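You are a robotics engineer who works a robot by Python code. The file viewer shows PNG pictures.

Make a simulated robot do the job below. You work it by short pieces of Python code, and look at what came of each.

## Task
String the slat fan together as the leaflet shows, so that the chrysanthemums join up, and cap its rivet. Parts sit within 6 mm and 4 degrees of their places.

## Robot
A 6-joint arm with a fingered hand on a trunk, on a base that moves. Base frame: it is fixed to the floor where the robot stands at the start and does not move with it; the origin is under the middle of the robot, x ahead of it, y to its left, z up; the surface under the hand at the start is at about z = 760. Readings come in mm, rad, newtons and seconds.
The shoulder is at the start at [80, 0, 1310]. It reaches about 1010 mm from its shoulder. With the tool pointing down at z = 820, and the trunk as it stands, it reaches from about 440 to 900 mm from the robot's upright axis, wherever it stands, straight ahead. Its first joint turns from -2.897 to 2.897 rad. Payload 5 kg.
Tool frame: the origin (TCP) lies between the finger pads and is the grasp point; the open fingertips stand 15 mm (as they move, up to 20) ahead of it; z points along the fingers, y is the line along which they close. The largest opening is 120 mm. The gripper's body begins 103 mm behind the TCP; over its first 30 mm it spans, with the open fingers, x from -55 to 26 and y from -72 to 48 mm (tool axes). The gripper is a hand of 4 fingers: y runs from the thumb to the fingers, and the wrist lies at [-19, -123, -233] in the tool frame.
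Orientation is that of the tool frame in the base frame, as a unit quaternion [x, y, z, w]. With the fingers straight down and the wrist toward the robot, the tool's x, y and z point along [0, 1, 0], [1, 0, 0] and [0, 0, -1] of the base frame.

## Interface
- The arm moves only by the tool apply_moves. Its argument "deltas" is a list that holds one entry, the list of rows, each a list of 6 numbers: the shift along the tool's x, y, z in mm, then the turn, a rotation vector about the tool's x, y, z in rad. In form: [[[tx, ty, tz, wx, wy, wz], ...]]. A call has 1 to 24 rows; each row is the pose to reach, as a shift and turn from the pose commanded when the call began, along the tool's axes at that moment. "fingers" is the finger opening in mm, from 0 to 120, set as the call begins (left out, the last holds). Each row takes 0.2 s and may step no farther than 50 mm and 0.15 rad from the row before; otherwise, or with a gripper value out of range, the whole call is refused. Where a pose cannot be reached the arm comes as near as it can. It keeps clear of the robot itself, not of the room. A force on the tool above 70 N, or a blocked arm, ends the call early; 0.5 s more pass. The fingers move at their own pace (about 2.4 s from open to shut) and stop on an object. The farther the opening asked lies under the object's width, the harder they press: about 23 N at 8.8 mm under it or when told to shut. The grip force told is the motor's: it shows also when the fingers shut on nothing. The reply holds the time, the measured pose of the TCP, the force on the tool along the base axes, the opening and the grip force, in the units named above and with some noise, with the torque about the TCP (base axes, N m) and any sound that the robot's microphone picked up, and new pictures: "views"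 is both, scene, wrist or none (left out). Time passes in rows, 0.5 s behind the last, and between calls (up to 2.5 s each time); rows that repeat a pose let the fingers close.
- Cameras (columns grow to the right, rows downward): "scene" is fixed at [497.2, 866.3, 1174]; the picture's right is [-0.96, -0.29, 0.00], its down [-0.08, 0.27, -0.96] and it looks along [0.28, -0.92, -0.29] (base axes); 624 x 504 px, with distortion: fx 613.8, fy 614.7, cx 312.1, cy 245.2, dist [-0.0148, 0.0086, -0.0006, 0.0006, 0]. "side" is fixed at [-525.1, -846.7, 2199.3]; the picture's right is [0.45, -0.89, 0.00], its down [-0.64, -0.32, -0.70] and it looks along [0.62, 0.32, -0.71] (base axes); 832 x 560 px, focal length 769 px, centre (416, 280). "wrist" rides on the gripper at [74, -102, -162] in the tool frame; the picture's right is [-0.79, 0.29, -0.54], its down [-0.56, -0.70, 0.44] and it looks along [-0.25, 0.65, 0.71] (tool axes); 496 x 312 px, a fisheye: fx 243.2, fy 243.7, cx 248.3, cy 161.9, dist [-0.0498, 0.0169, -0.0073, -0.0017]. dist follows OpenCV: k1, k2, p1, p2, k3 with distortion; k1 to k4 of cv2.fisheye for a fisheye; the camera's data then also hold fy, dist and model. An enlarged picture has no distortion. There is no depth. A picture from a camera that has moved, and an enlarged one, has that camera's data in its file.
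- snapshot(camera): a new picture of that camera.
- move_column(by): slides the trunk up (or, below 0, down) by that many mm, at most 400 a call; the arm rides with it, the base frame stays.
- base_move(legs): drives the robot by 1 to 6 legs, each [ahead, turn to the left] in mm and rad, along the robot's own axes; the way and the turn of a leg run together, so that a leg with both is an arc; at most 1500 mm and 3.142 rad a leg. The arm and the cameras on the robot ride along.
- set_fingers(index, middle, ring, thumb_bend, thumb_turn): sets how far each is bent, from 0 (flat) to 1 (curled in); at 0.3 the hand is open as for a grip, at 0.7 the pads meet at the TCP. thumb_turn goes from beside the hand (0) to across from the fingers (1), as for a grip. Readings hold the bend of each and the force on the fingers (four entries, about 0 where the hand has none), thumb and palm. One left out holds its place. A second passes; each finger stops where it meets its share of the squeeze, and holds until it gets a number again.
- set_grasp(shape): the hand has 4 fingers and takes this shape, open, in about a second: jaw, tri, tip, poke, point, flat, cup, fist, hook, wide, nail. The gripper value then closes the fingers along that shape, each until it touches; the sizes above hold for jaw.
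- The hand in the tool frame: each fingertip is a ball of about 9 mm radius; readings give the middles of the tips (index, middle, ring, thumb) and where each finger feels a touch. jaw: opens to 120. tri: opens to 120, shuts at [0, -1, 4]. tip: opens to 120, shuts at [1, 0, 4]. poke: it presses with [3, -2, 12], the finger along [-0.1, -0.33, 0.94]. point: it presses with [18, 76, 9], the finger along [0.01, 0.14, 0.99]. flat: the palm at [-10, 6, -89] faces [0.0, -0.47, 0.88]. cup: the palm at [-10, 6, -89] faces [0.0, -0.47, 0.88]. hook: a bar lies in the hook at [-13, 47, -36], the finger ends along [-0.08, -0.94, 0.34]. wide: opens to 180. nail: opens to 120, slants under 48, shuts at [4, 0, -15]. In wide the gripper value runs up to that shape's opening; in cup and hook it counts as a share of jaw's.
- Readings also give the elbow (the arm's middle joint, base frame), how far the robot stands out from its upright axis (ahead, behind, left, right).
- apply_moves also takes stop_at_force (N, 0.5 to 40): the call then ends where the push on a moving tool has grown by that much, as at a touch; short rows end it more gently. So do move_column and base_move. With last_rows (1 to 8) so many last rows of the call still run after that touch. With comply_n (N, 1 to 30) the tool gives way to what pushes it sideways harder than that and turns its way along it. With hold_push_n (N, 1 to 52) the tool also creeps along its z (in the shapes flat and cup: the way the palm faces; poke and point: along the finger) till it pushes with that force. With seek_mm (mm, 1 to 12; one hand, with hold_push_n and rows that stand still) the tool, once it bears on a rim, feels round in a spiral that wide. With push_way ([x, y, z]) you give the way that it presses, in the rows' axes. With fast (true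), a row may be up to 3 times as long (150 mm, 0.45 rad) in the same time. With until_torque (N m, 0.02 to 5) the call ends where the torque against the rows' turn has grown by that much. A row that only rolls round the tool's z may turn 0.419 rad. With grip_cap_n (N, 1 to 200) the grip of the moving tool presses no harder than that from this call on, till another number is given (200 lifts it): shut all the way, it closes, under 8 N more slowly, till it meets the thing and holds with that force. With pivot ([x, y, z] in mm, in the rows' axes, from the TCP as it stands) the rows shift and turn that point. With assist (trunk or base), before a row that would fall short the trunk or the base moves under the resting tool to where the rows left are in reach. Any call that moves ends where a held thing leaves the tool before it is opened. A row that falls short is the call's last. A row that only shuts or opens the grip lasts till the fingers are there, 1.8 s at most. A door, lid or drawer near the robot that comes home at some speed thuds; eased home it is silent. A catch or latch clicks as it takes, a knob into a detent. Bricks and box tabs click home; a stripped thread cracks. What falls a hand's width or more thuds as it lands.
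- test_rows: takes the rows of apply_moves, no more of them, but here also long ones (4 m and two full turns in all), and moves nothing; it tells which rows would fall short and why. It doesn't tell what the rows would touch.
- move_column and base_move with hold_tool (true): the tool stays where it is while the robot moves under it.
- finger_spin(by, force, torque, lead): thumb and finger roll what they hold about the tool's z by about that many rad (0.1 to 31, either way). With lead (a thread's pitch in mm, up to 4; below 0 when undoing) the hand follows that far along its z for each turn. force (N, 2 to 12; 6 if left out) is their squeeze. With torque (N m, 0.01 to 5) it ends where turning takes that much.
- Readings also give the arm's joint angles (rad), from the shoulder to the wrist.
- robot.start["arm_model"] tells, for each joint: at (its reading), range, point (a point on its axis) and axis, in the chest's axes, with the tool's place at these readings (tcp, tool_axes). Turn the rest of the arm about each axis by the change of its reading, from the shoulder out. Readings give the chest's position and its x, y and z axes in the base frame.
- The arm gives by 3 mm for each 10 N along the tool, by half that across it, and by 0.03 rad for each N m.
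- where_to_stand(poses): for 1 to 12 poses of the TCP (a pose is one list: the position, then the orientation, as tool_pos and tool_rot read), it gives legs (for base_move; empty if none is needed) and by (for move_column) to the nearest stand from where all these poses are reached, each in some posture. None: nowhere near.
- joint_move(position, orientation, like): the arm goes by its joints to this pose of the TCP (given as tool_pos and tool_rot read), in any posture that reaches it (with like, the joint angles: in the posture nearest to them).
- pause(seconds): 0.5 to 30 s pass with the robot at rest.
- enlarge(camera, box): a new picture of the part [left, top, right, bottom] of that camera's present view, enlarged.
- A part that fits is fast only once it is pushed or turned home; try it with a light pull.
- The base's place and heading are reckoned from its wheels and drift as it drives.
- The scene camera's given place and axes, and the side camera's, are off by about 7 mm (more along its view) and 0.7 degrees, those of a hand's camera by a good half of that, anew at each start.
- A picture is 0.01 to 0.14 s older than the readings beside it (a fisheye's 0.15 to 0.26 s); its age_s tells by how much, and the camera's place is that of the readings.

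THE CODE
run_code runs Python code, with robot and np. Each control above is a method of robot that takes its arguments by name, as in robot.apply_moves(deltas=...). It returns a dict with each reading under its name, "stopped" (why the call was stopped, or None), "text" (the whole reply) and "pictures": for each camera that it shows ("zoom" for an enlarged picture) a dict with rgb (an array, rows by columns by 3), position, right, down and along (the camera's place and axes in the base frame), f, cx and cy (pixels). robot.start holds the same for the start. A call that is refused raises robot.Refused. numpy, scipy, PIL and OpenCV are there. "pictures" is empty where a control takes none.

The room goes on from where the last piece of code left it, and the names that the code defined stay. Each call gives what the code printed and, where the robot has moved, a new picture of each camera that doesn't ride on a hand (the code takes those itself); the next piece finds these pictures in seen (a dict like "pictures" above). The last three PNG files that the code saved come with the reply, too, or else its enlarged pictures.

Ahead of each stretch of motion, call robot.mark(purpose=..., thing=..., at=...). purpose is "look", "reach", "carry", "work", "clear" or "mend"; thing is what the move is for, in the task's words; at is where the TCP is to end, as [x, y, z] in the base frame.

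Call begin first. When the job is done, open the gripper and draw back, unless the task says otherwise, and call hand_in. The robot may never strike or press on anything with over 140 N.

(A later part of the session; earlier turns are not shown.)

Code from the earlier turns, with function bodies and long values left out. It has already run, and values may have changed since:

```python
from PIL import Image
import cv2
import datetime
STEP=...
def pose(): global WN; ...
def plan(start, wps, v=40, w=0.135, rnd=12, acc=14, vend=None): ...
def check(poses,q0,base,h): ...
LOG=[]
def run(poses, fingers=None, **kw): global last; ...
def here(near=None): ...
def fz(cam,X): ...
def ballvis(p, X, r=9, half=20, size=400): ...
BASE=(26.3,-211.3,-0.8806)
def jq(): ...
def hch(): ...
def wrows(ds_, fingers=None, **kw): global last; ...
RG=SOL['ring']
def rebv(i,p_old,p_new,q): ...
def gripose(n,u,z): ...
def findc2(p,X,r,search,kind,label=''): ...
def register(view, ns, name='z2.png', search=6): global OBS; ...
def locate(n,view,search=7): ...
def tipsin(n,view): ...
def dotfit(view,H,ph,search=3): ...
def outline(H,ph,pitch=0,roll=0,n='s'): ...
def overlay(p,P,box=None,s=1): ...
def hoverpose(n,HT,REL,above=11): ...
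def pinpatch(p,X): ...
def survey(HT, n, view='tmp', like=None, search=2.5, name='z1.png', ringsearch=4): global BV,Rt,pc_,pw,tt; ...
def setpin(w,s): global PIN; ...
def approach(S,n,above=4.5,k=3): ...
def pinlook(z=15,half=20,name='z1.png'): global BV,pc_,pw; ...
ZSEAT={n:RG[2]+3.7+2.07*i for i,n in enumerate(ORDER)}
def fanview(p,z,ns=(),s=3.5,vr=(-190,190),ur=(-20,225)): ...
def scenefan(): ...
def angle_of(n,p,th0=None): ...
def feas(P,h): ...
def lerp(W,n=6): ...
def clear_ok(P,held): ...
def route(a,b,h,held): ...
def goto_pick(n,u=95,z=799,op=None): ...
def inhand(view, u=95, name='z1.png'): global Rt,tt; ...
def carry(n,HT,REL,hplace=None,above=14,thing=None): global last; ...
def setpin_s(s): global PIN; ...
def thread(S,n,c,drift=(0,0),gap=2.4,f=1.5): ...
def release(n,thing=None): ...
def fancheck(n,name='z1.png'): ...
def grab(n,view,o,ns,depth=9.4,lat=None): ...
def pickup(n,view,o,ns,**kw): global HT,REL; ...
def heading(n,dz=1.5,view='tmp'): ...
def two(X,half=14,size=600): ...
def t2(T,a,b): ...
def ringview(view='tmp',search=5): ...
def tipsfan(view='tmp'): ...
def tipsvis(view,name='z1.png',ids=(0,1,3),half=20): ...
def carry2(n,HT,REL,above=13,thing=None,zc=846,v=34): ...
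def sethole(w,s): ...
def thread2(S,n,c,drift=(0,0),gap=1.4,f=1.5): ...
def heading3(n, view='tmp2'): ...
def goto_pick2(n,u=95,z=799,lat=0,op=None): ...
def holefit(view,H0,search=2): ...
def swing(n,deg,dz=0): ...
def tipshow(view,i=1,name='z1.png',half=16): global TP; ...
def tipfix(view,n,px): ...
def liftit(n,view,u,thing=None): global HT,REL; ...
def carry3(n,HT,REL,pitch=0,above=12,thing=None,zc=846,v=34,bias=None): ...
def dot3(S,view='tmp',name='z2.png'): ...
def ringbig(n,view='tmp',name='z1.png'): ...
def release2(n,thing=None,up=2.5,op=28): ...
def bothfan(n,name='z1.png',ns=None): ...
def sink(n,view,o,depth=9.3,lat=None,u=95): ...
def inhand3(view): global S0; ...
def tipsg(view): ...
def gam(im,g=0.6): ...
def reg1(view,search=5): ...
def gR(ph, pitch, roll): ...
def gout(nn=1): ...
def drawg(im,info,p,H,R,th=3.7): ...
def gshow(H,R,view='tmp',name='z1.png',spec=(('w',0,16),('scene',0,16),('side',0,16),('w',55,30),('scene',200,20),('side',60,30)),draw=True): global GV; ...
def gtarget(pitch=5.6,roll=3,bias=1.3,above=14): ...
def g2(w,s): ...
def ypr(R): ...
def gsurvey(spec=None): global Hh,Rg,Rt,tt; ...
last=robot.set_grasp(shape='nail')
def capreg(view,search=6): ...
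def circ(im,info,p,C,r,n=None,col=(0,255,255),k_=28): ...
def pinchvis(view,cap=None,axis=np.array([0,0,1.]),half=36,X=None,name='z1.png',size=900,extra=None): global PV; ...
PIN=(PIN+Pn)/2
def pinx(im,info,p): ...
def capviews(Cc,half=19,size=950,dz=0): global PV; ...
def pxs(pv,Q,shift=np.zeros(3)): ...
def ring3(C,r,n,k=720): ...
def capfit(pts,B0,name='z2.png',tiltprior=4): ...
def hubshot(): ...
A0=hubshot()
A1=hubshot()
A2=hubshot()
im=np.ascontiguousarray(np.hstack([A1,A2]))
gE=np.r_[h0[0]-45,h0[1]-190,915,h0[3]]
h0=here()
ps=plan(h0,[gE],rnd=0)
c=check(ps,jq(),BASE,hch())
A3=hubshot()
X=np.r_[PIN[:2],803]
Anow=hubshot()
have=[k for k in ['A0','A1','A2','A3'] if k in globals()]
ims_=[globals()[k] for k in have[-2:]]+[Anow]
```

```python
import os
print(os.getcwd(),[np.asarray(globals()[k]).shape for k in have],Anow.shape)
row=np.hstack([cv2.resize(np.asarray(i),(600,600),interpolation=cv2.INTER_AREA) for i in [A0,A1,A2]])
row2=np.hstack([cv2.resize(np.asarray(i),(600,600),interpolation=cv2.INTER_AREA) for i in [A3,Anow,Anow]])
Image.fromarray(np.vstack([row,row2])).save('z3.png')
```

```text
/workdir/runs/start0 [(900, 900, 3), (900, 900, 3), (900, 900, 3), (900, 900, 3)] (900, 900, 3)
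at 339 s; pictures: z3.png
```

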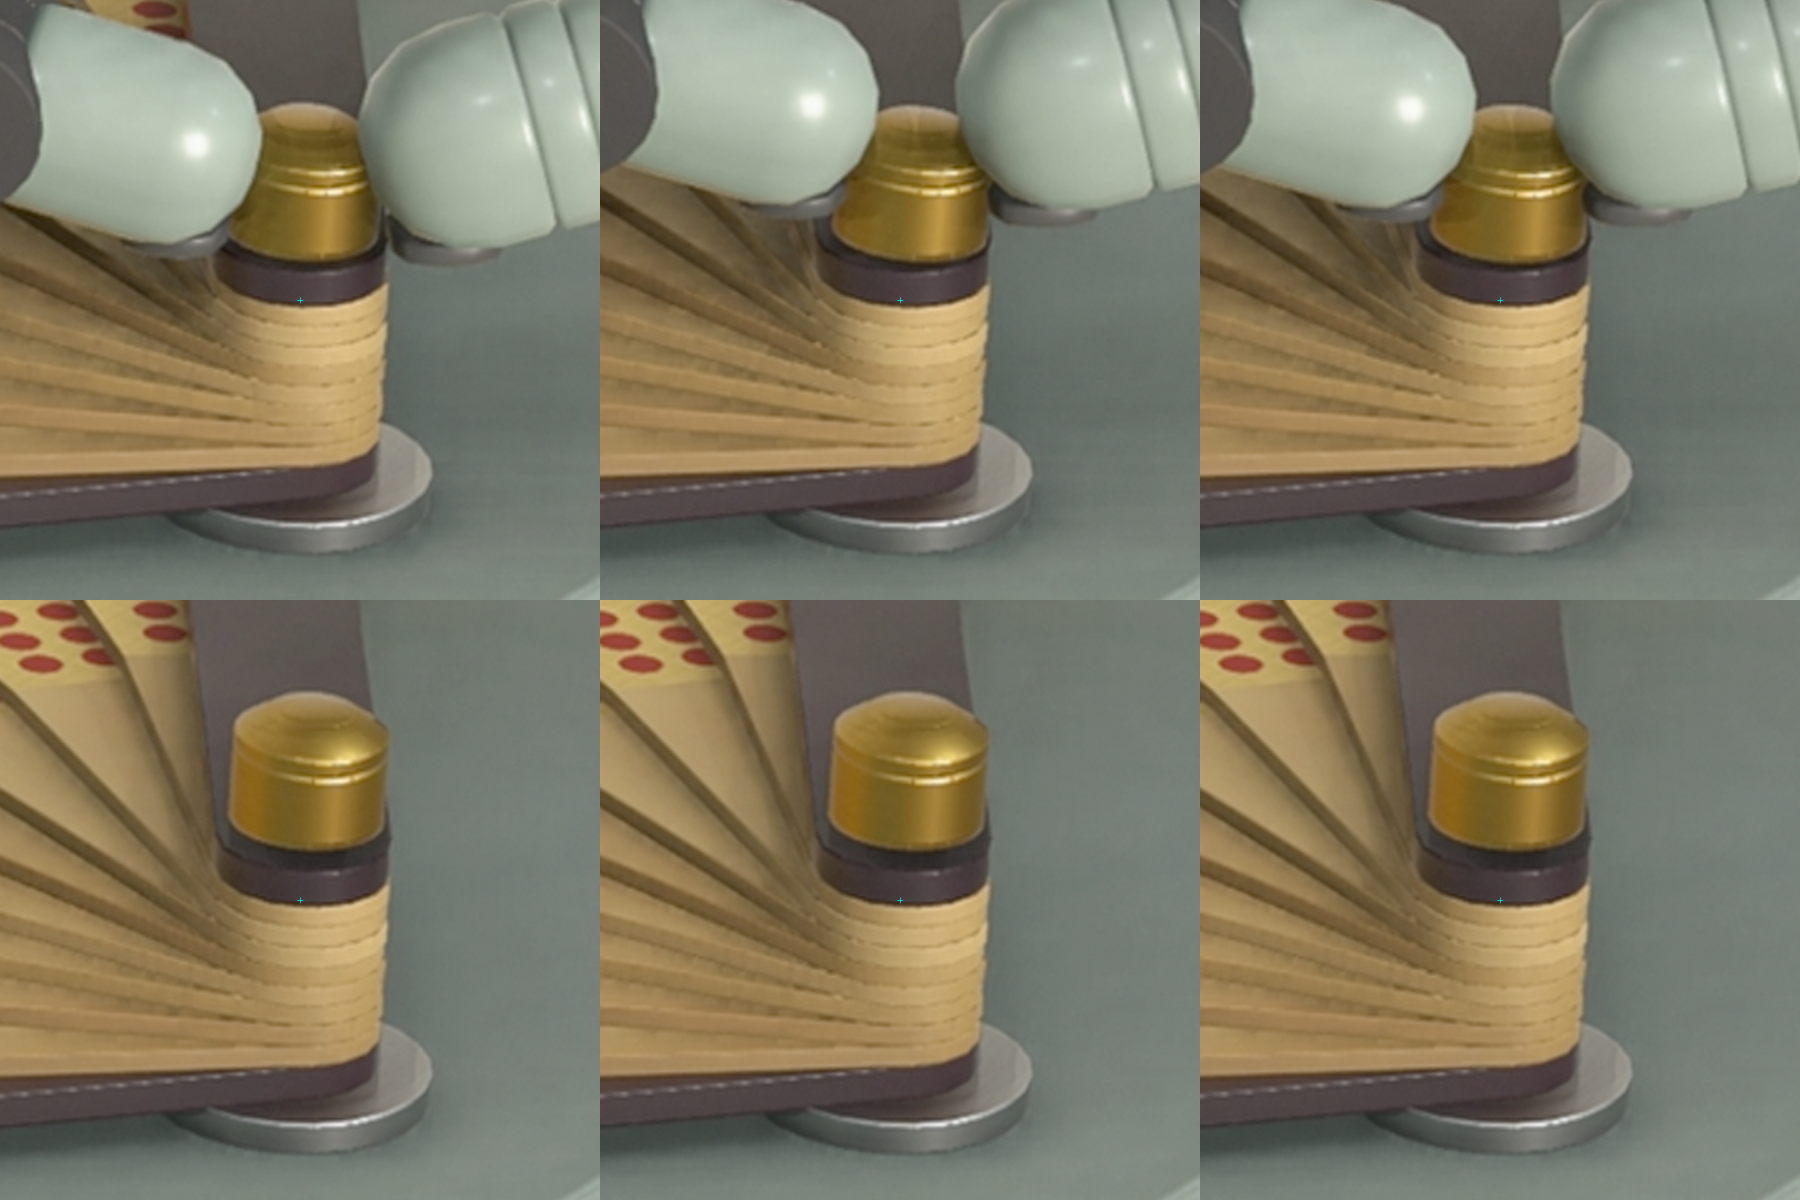

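```python
print(ZSEAT, STEP)
print(here(), PIN, RG)
for l in LOG[-8:]: print(l[0],l[1],l[2])
```

```text
{'g1': np.float64(787.5040949542953), 's1': np.float64(789.5740949542953), 's2': np.float64(791.6440949542953), 's3': np.float64(793.7140949542953), 's4': np.float64(795.7840949542953), 's5': np.float64(797.8540949542953), 's6': np.float64(799.9240949542952), 's7': np.float64(801.9940949542953), 's8': np.float64(804.0640949542952), 'g2': np.float64(807.7640949542953)} [((612, 925), (117, 975)), ((578, 828), (89, 862)), ((566, 727), (85, 715)), ((606, 617), (161, 567)), ((690, 522), (297, 435)), ((814, 440), (482, 331)), ((967, 374), (707, 242)), ((1147, 324), (960, 182)), ((1341, 292), (1233, 143)), ((1549, 279), (1520, 130)), ((1616, 259), (1598, 110))]
[ 564.329 -170.254  914.084    7.023] [609.661  20.267 814.107] [609.403  20.527 783.804]
272.5 [ 545.1 -390.   802.7] [ 543.447 -390.41   803.283]
279.9 [639.1 -71.8 840.8] [641.334 -71.45  840.704]
289.1 [ 450.2 -656.9  805.6] [ 450.296 -655.532  807.372]
304.5 [633.1 -74.8 841.6] [633.645 -73.332 841.132]
310.1 [ 629.2 -105.1  867.5] [ 628.281 -104.125  865.716]
317.9 [ 423.8 -734.7  798.1] [ 422.469 -734.581  798.473]
328.7 [609.7  20.1 819.2] [608.483  18.162 819.559]
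339.4 [ 566.8 -169.5  915. ] [ 564.329 -170.254  914.084]
at 339 s; pictures: none, as the robot has not moved
```

```python
a_=robot.enlarge(camera='scene',box=[30,315,134,399])['pictures']['zoom']['rgb']
b_=robot.enlarge(camera='scene',box=[112,290,216,374])['pictures']['zoom']['rgb']
im_=np.hstack([a_,b_]);print(im_.shape)
Image.fromarray(cv2.resize(im_,None,fx=1.5,fy=1.5,interpolation=cv2.INTER_CUBIC)).save('z1.png')
```

```text
(503, 1248, 3)
at 339 s; pictures: z1.png
```

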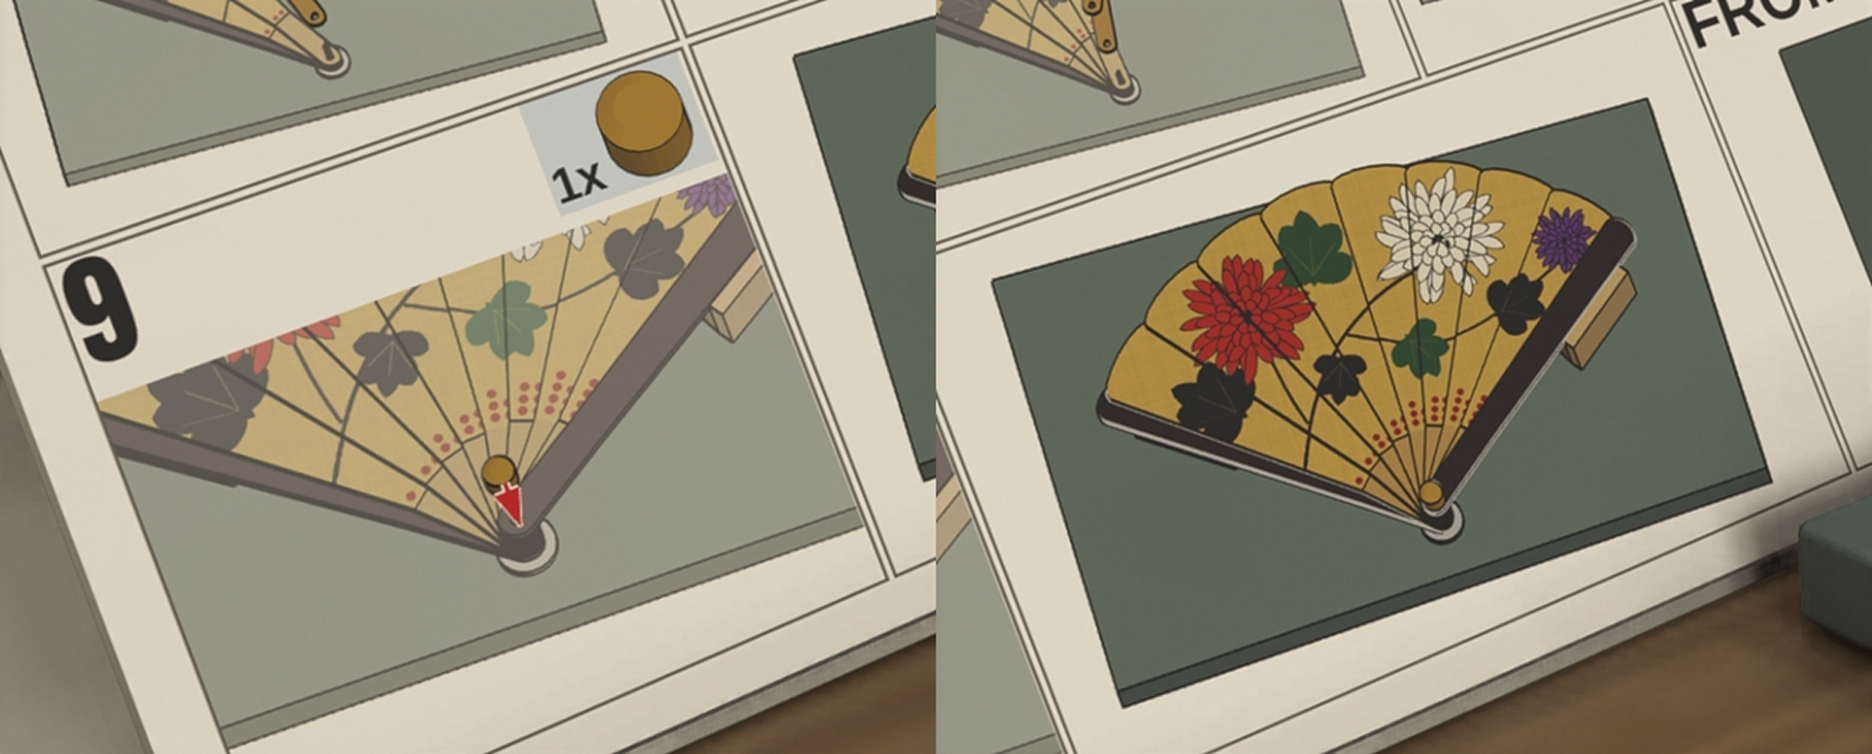

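```python
h0=here()
tgt=[611.0,17.5,824,7]
ps=plan(h0,[(606,-5,858,7),(610.5,16,838,7),tgt],v=32,rnd=10,acc=9)
print(len(ps),check(ps,jq(),BASE,hch()))
robot.mark(purpose='reach',thing='rivet cap',at=tgt[:3])
run(ps,fingers=0,grip_cap_n=12)
print(last['fingertips'],[l for l in last['text'].split('\n') if 'heard' in l])
ringview('tmp')
CT=np.r_[PIN[:2],816.5]
M=pinchvis('tmp',cap=CT,half=30)
```

```text
10 {'margin': np.float64(0.52), 'elbow': np.float64(1.5), 'err': np.float64(0.0), 'q': array([-1.435,  0.271,  0.   ,  1.504, -0.275, -1.188,  0.458])}
t 341.9 stop None pos [611.3, 18.2, 825.8] F [0.4, -0.2, -0.6] w 28.8 gf 0.1 q [-1.436  0.274  1.504 -0.272 -1.194  0.457] chest [26.7, -212.1, 1408.1]
   at [611.427  17.243 825.53 ] yaw 6.87 tilt [-0.121  0.023]
[[3.9, 21.1, -14.0], [-11.0, -3.9, -55.7], [-32.8, -8.0, -64.9], [2.6, -26.6, -15.6]] []
ring shift [-0.485  0.735  0.   ] 4.065854773848585
pinch middle - cap rim [-1.77   0.562 23.94 ]
at 343 s; pictures: scene, side, z1.png
```

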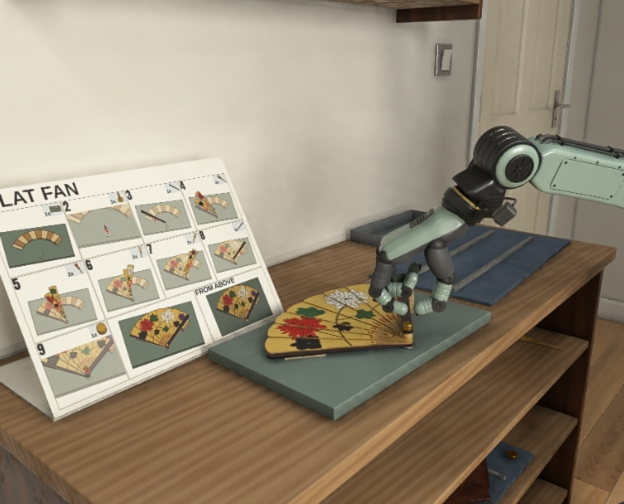

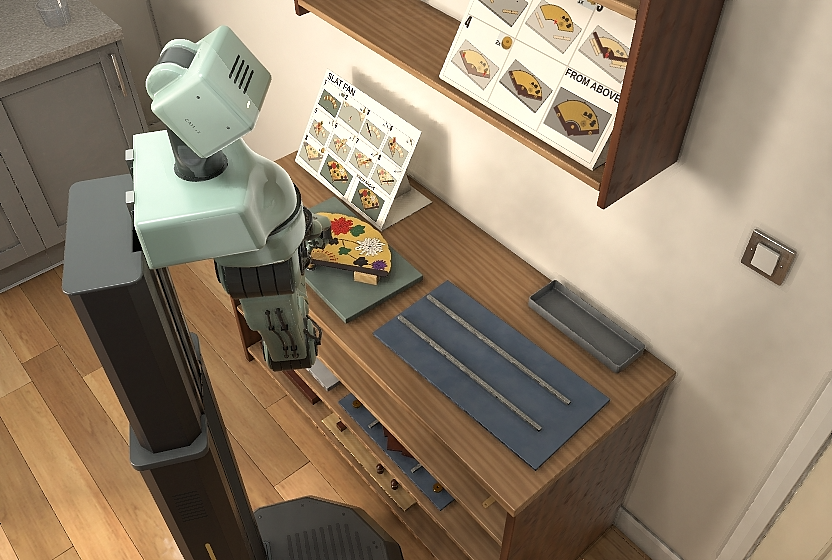

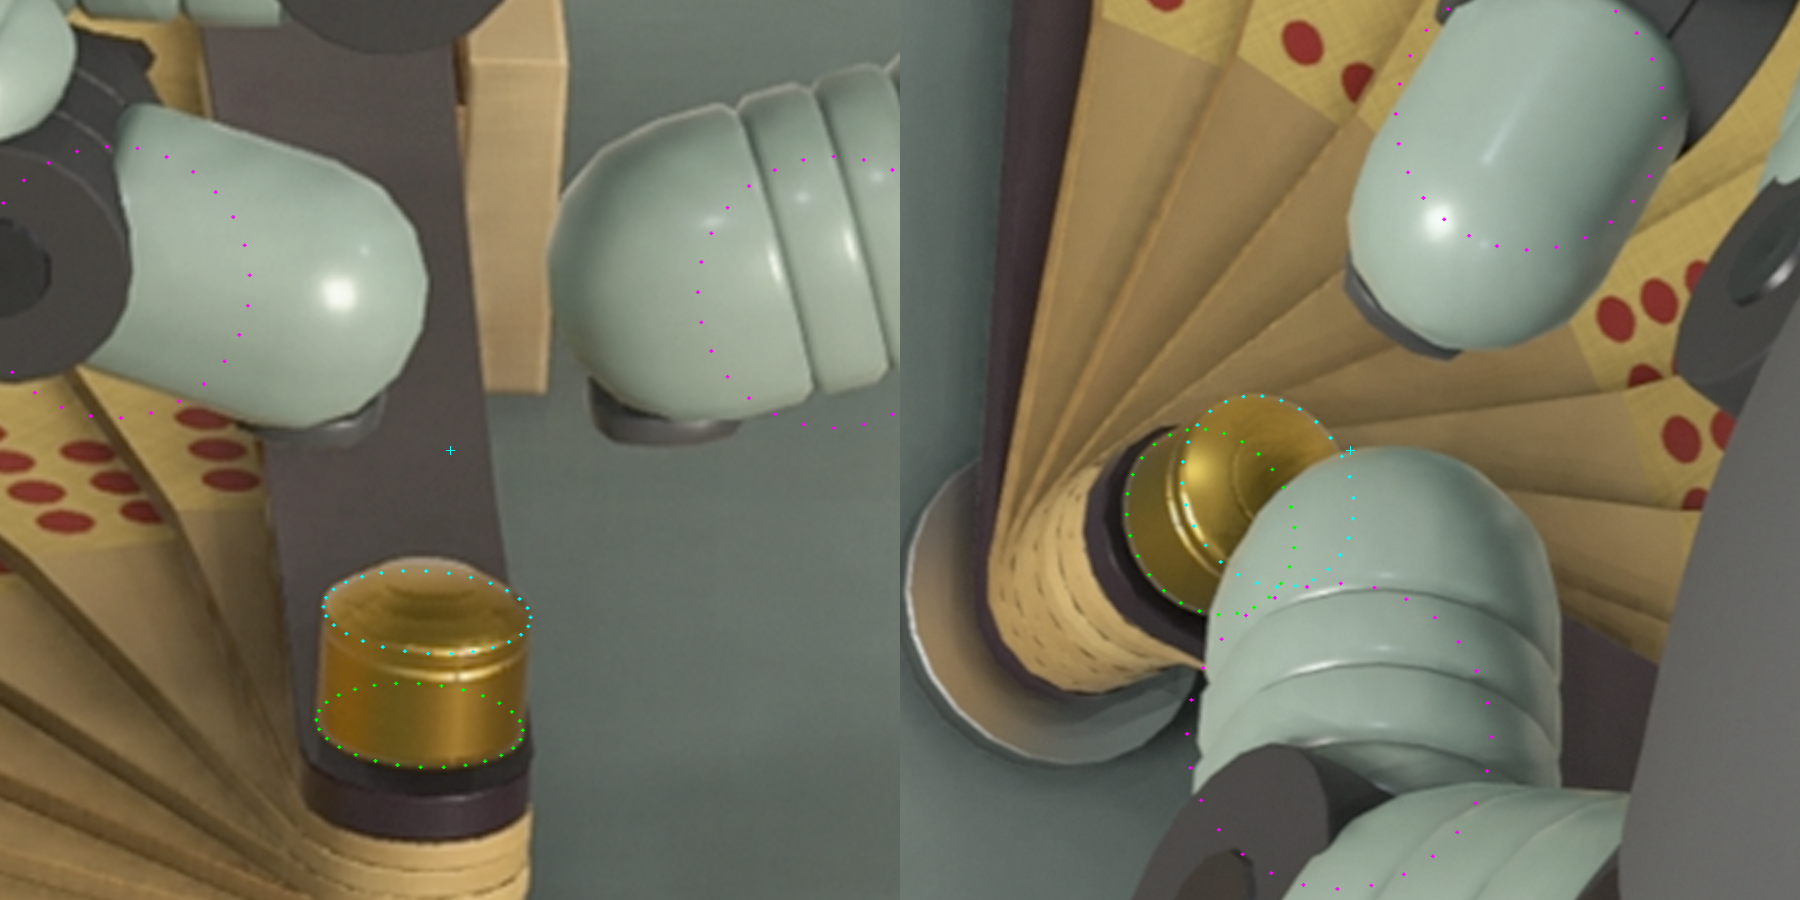

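```python
last=robot.snapshot(camera='wrist') if False else last
s_now=robot.snapshot(camera='scene');print(s_now['text'][:600])
if 'fingertips' in s_now: last=s_now
else: last=dict(last);last['fingertips']=[[4,9,-15],0,0,[3,-9,-15]]
ringview('tmp')
M=pinchvis('tmp',cap=CT,half=30);print(here())
```

```text
taken
ring shift [-0.431  0.767  0.   ] 4.988924746758059
pinch middle - cap rim [ 0.988  1.078 24.136]
[611.471  17.116 825.632   6.87 ]
at 343 s; pictures: z1.png
```

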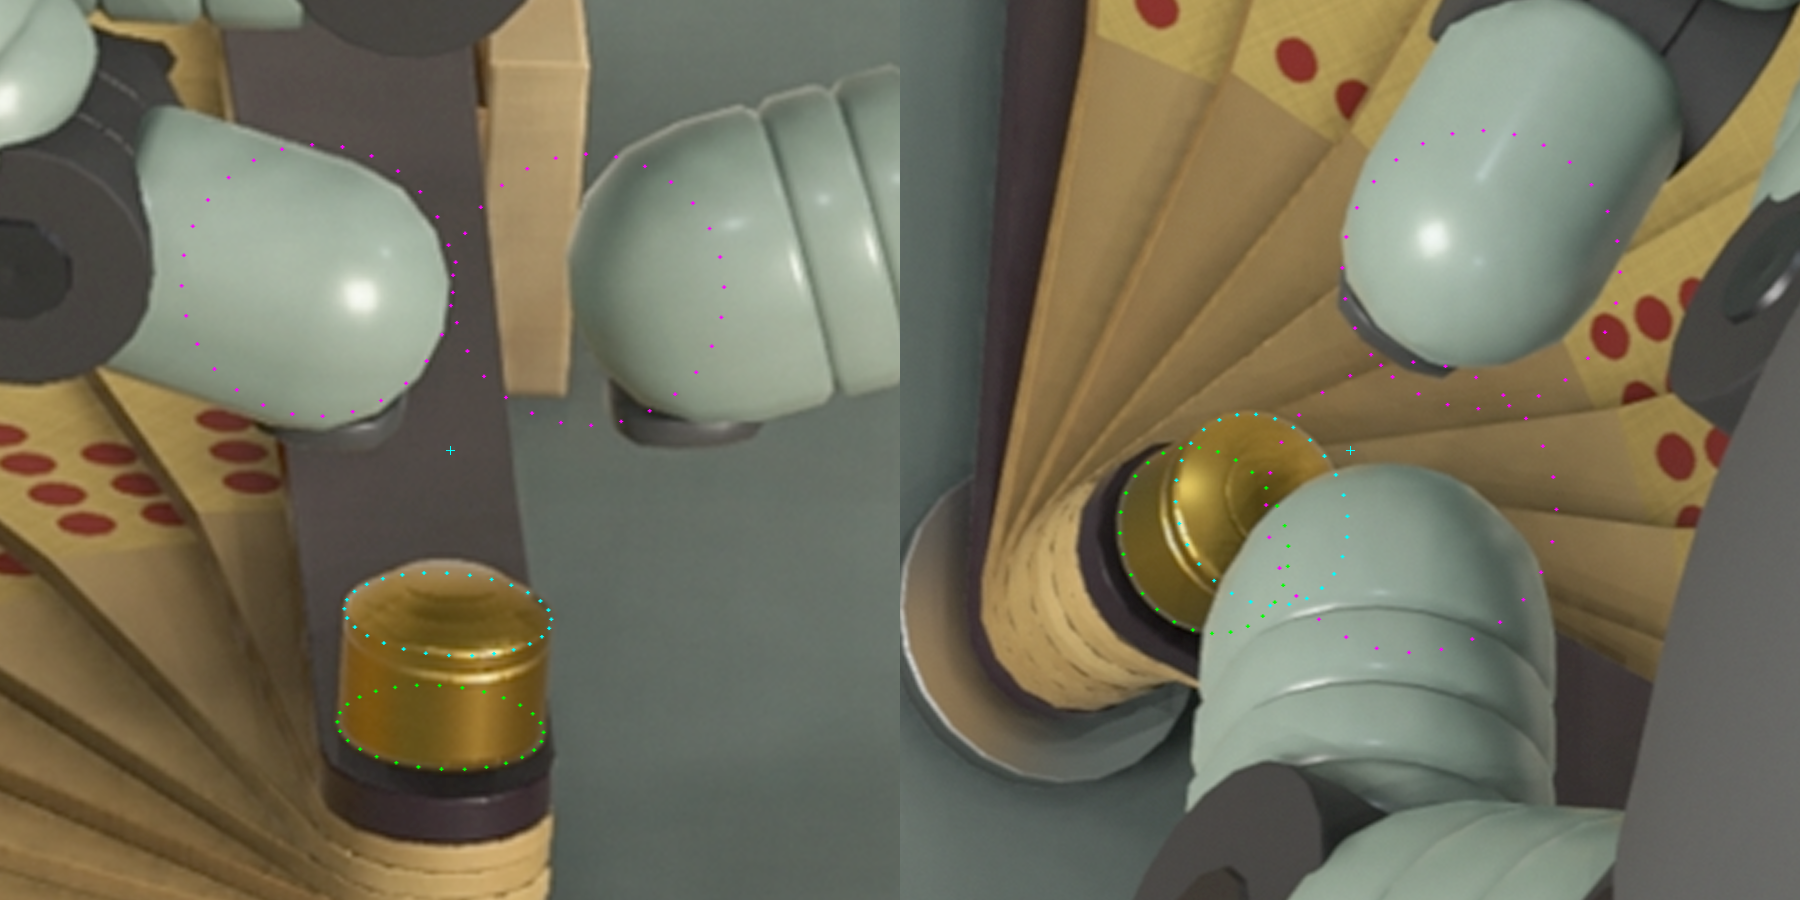

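```python
robot.mark(purpose='reach',thing='rivet cap',at=[611.5,16.5,817.5])
wrows([[0.1,-0.2,-2],[0.2,-0.4,-4.5],[0.3,-0.6,-6.5],[0.3,-0.7,-8]],fingers=0)
print(last['fingertips'])
ringview('tmp')
M=pinchvis('tmp',cap=CT,half=26);print(here())
```

```text
t 344.0 stop None pos [613.1, 16.9, 816.5] F [0.9, 0.3, -0.8] w 0.1 gf 12.0 q [-1.433  0.272  1.485 -0.272 -1.171  0.459] chest [26.7, -212.0, 1408.1]
   at [612.616  17.581 817.931] moved [ 1.145  0.465 -7.701] yaw 6.93 tilt [-0.077  0.101] None [0.0, 0.0, 0.1, 0.0, 0.0, 0.0]
[[5.1, 3.6, -15.2], [-11.0, -4.1, -62.2], [-33.1, -8.3, -72.1], [3.3, -8.4, -17.2]]
ring shift [-0.768 -1.146  0.   ] 5.096397455818461
pinch middle - cap rim [-0.68   0.018 17.642]
[612.616  17.581 817.931   6.931]
at 344 s; pictures: scene, side, z1.png
```

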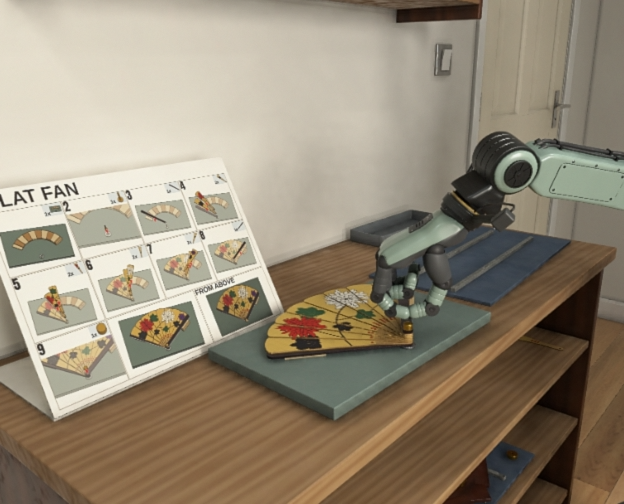

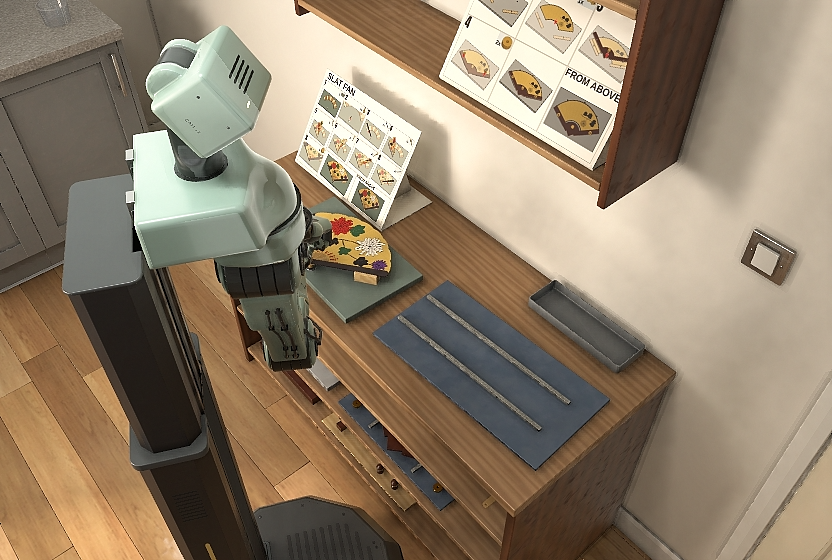

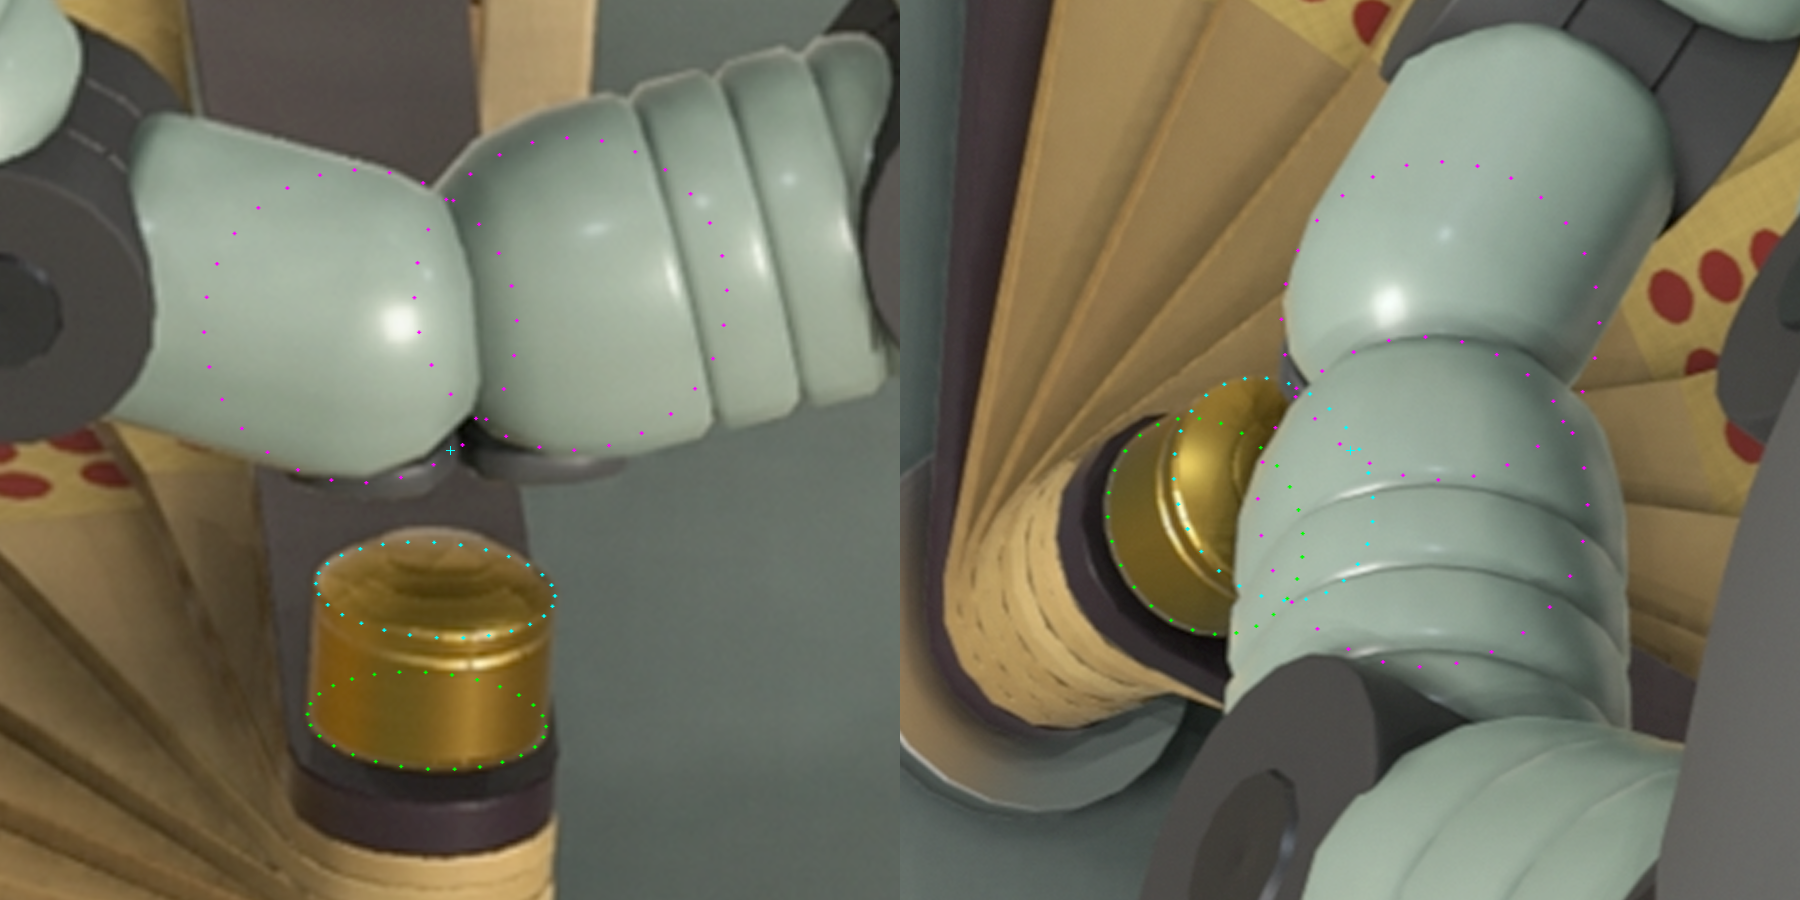

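```python
def heard(): return [l for l in last['text'].split('\n') if 'heard' in l or 'sound' in l]
robot.mark(purpose='work',thing='rivet cap',at=[612.6,17.5,810])
wrows([[0,0,-2],[0,0,-3.5],[0,0,-5],[0,0,-6],[0,0,-7],[0,0,-8]],stop_at_force=2);print(heard(),last['fingertips'])
B0=hubshot()
wrows([[0,0,0]]*5,hold_push_n=10);print(heard(),last['fingertips'])
B1=hubshot()
Image.fromarray(np.hstack([cv2.resize(np.asarray(i),(650,650),interpolation=cv2.INTER_AREA) for i in [Anow,B0,B1]])).save('z1.png')
print(last['text'])
```

```text
t 345.8 stop stopped in row 6: the force on the tool changed by as much as was asked; the commanded pose now lies on the row's line, as far along as the tool got pos [612.8, 17.3, 810.7] F [0.0, 0.3, 1.1] w 0.1 gf 12.2 q [-1.433  0.272  1.463 -0.276 -1.15   0.466] chest [26.6, -212.1, 1408.1]
   at [613.934  17.452 811.384] moved [ 1.318 -0.129 -6.547] yaw 7.04 tilt [-0.005  0.088] None [0.0, 0.1, 0.0, 0.0, 0.0, 0.0]
[] [[5.1, 3.6, -15.2], [-11.6, -2.6, -68.5], [-32.9, -5.1, -77.8], [2.9, -9.4, -16.8]]
t 347.0 stop None pos [612.8, 16.2, 809.8] F [0.0, -1.9, 9.3] w 0.1 gf 11.9 q [-1.433  0.272  1.457 -0.276 -1.141  0.469] chest [25.6, -212.5, 1407.1]
   at [612.565  18.713 809.902] moved [-1.369  1.26  -1.483] yaw 6.94 tilt [0.148 0.353] [-1.24, -1.29, 8.56] [0.0, 0.0, 0.0, 0.0, 0.1, 0.0]
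[] [[5.6, 3.7, -16.2], [-11.6, -2.6, -68.5], [-32.9, -5.1, -77.8], [2.1, -8.5, -18.0]]
time: 347.0
tool_pos: [612.8, 16.2, 809.8]
tool_rot: [0.663, 0.749, 0.003, -0.002]
wrist_force: [0.0, -1.9, 9.3]
mean force: [-1.24, -1.29, 8.56]
wrist_torque: [0.07, 0.09, 0.01]
gripper_width: 0.1
gripper_force: 11.9
shape: nail
bend: [0.77, 1.0, 1.0, 0.52, 1.0]
finger forces: [0.0, 0.0, 0.0, 0.0, 0.1, 0.0]
fingertips: [[5.6, 3.7, -16.2], [-11.6, -2.6, -68.5], [-32.9, -5.1, -77.8], [2.1, -8.5, -18.0]]
joint angles: [-1.433, 0.272, 0.0, 1.457, -0.276, -1.141, 0.469]
elbow: [202.5, -197.6, 1025.7]
joints allow a turn about the tool's z of: [1.571, -1.92]
trunk travel left (down, up): [-687.0, 153.0]
robot x, y, heading: [25.6, -214.6, -0.88]
stands out: [296.0, 296.0, 655.0, 338.0]
chest position: [25.6, -212.5, 1407.1]
chest axes: [[0.6363, -0.7714, 0.0002], [0.7714, 0.6363, 0.0008], [-0.0007, -0.0003, 1.0]]
at 347 s; pictures: scene, side, z1.png
```

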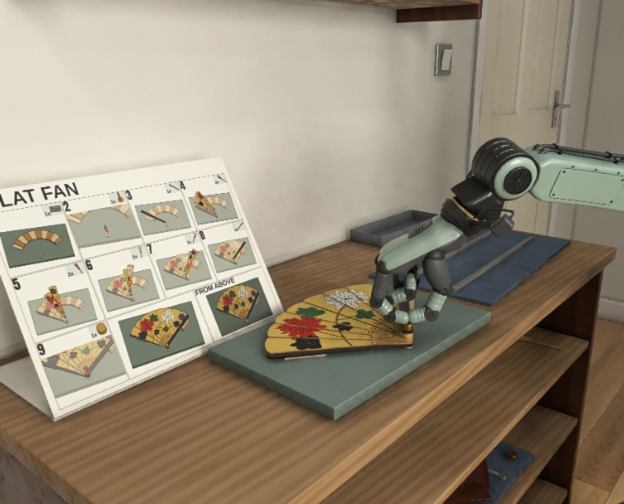

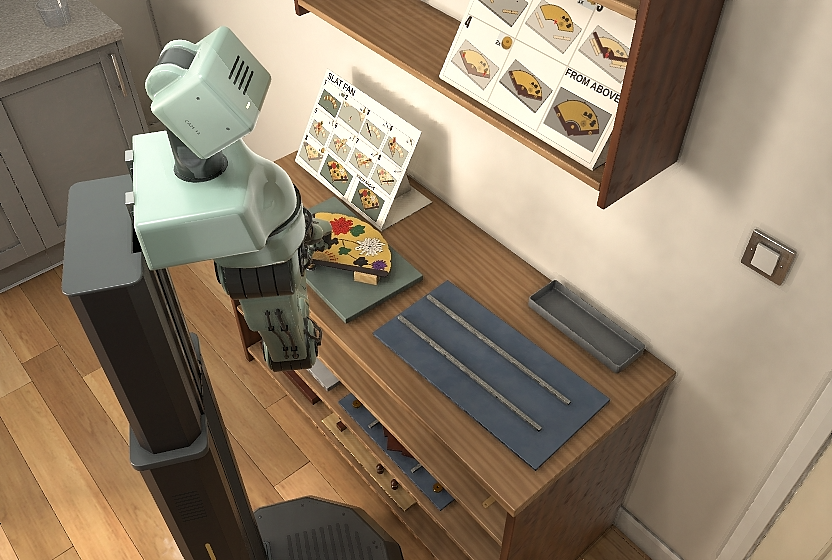

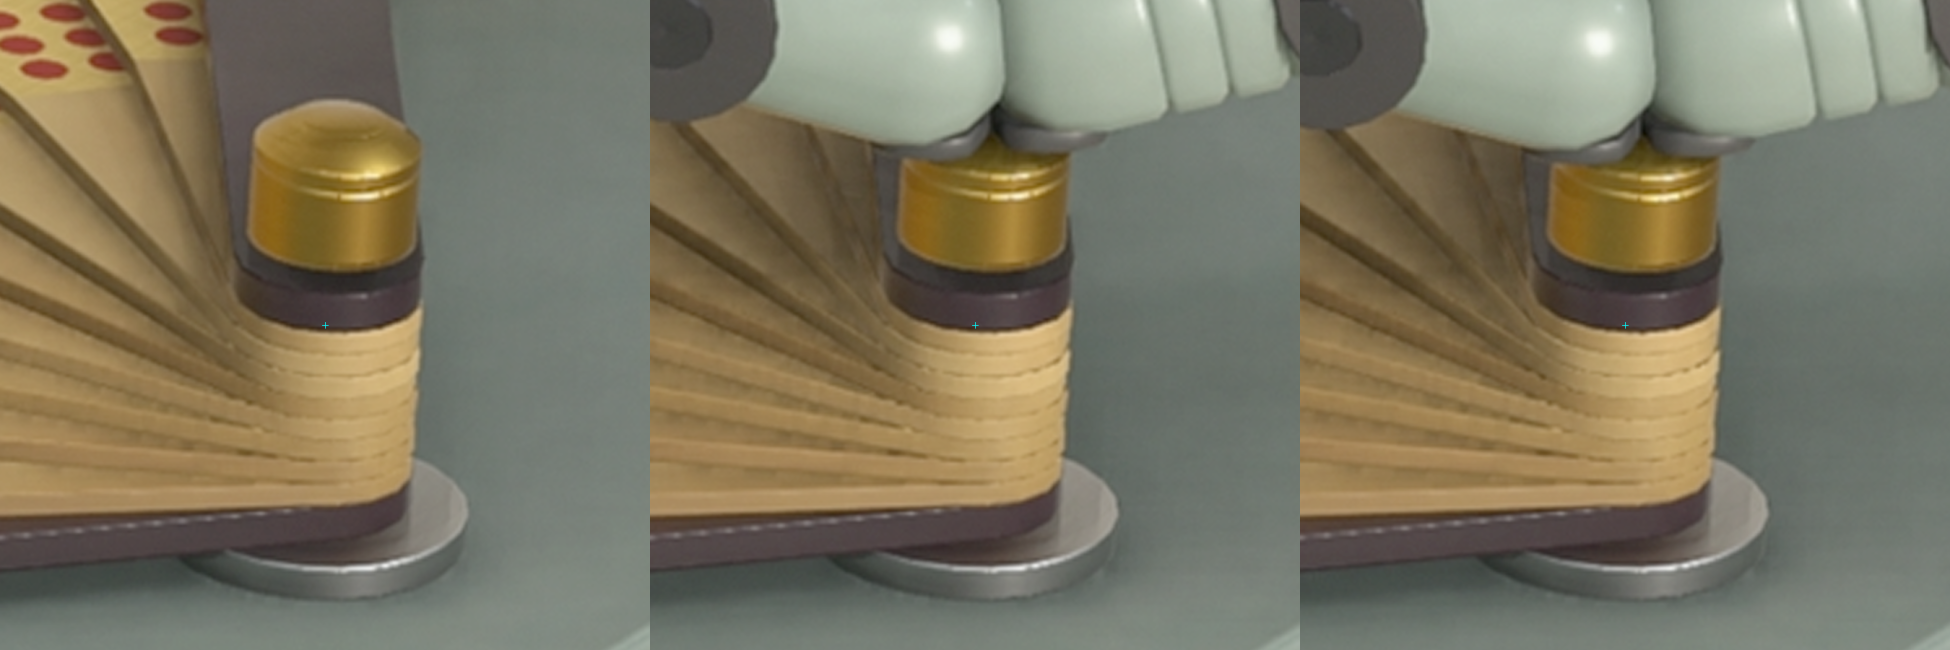

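```python
robot.mark(purpose='work',thing='rivet cap',at=[612.6,17.5,808])
wrows([[0,0,0]]*6,hold_push_n=22);print(heard(),last['fingertips'])
B2=hubshot()
Image.fromarray(np.hstack([cv2.resize(np.asarray(i),(650,650),interpolation=cv2.INTER_AREA) for i in [Anow,B1,B2]])).save('z1.png')
print(last['text'][:400])
```

```text
t 348.4 stop None pos [615.3, 17.2, 808.4] F [-3.4, -3.8, 20.9] w 0.1 gf 12.5 q [-1.431  0.274  1.449 -0.276 -1.129  0.471] chest [24.0, -213.5, 1407.6]
   at [614.111  17.651 809.591] moved [ 1.546 -1.061 -0.311] yaw 6.92 tilt [0.422 0.489] [-3.01, -2.76, 19.04] [0.0, 0.0, 0.0, 0.1, 31.0, 0.1]
[] [[5.9, 3.7, -17.2], [-11.6, -2.6, -68.5], [-32.9, -5.1, -77.8], [2.4, -10.2, -17.3]]
time: 348.4
tool_pos: [615.3, 17.2, 808.4]
tool_rot: [0.663, 0.749, 0.006, -0.001]
wrist_force: [-3.4, -3.8, 20.9]
mean force: [-3.01, -2.76, 19.04]
wrist_torque: [0.1, 0.1, 0.06]
gripper_width: 0.1
gripper_force: 12.5
shape: nail
bend: [0.77, 1.0, 1.0, 0.51, 1.0]
finger forces: [0.0, 0.0, 0.0, 0.1, 31.0, 0.1]
fingertips: [[5.9, 3.7, -17.2], [-11.6, -2.6, -68.5], [-32.9, -5.1, -77.8], [2.4, -10.2,
at 348 s; pictures: scene, side, z1.png
```

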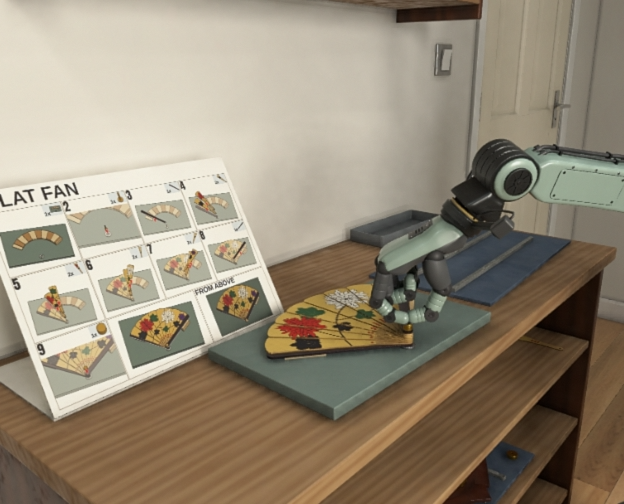

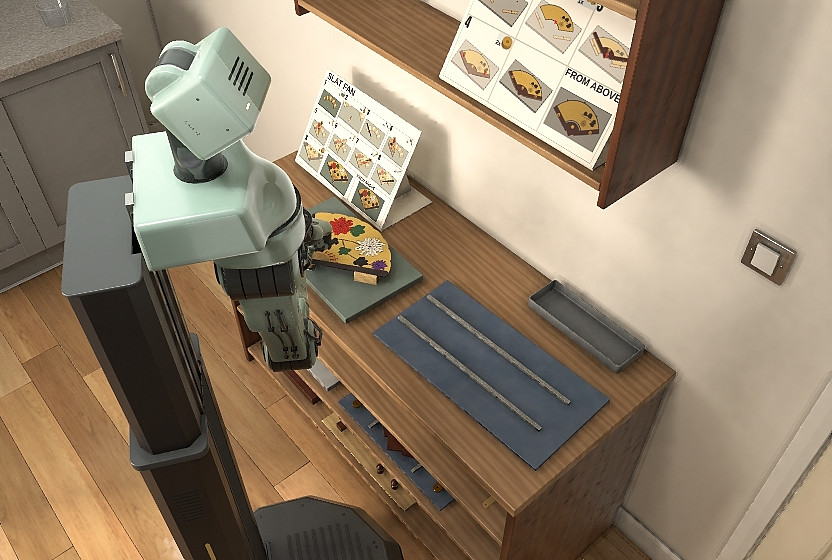

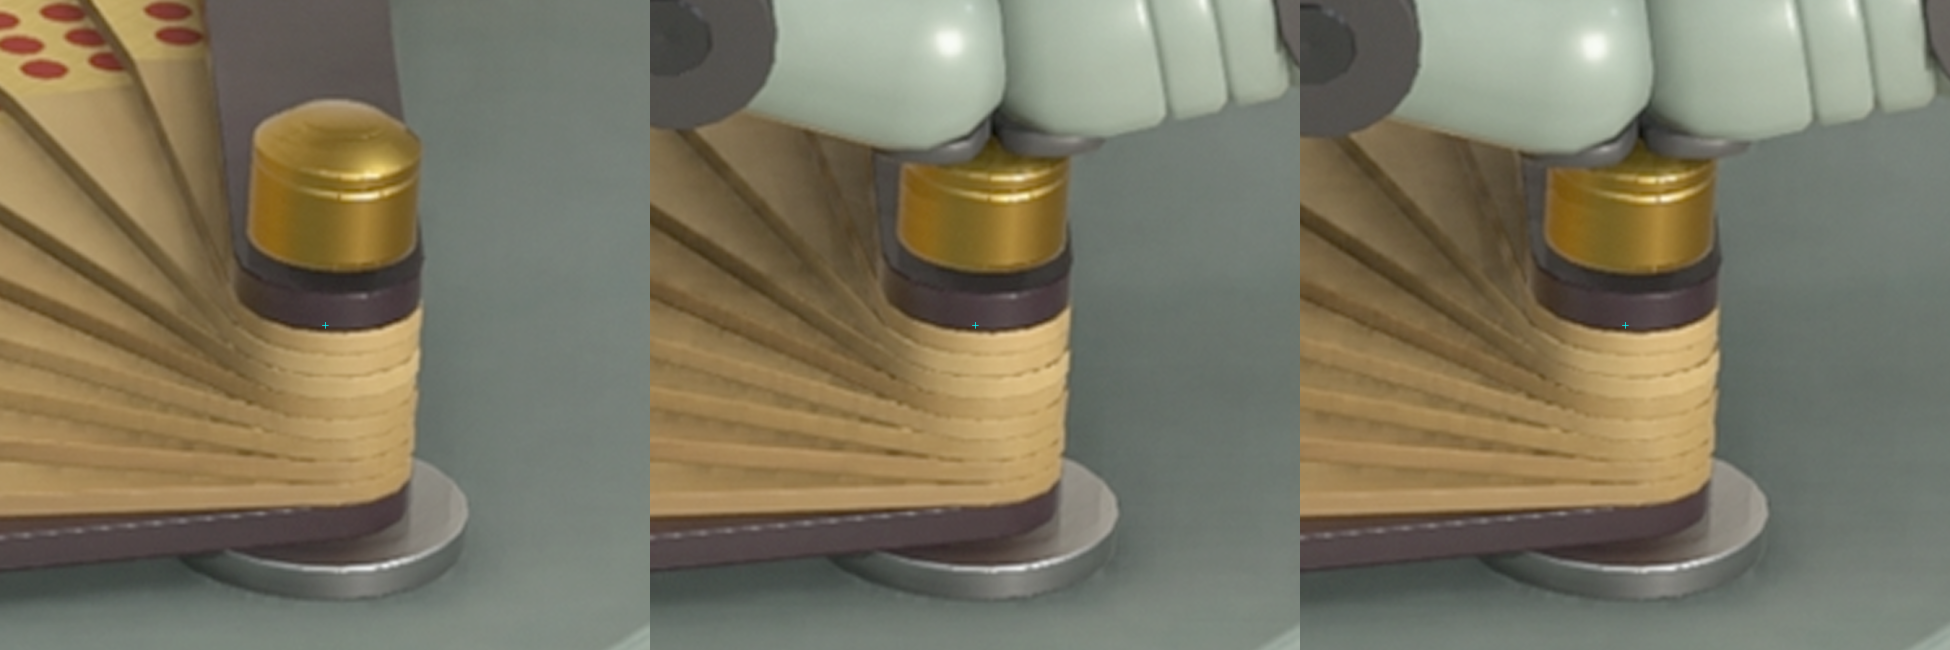

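```python
robot.mark(purpose='reach',thing='rivet cap',at=[611.5,17.8,800])
wrows([[0,0,3],[-0.3,0,6],[-0.6,0,8.5]]);print(heard())
B3=hubshot()
R,t=pose();dz=805.0-t[2];dx=611.8-t[0];dy=17.6-t[1]
wrows([[0,0,0.3],[dx*.3,dy*.3,0.3],[dx*.6,dy*.6,0],[dx,dy,dz*.3],[dx,dy,dz*.7],[dx,dy,dz]],fingers=30,grip_cap_n=4);print(heard(),last['fingertips'])
ringview('tmp')
M=pinchvis('tmp',cap=CT,half=30);print(here())
```

```text
t 349.4 stop None pos [612.9, 17.6, 809.9] F [0.6, -0.9, 9.0] w 0.1 gf 12.0 q [-1.433  0.272  1.457 -0.276 -1.141  0.469] chest [27.3, -212.4, 1408.8]
   at [612.286  17.808 808.544] moved [-1.825  0.157 -1.047] yaw 6.94 tilt [0.087 0.39 ] None [0.1, 0.0, 0.1, 0.1, 0.0, 0.0]
[]
t 352.1 stop None pos [611.3, 16.5, 802.1] F [0.0, -1.1, 0.2] w 30.8 gf 0.0 q [-1.431  0.269  1.445 -0.276 -1.127  0.473] chest [26.6, -212.1, 1408.1]
   at [612.619  16.423 802.673] moved [ 0.332 -1.385 -5.871] yaw 6.97 tilt [-0.057  0.194] None [0.0, 0.0, 0.1, 0.1, 0.0, 0.0]
[] [[2.8, 24.3, -15.0], [-11.7, -3.9, -55.8], [-33.4, -7.7, -66.3], [3.1, -25.0, -15.8]]
ring shift [-0.625 -0.501  0.   ] 3.92510872189774
pinch middle - cap rim [ 1.643 -1.512  1.583]
[612.619  16.423 802.673   6.974]
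at 352 s; pictures: scene, side, z1.png
```

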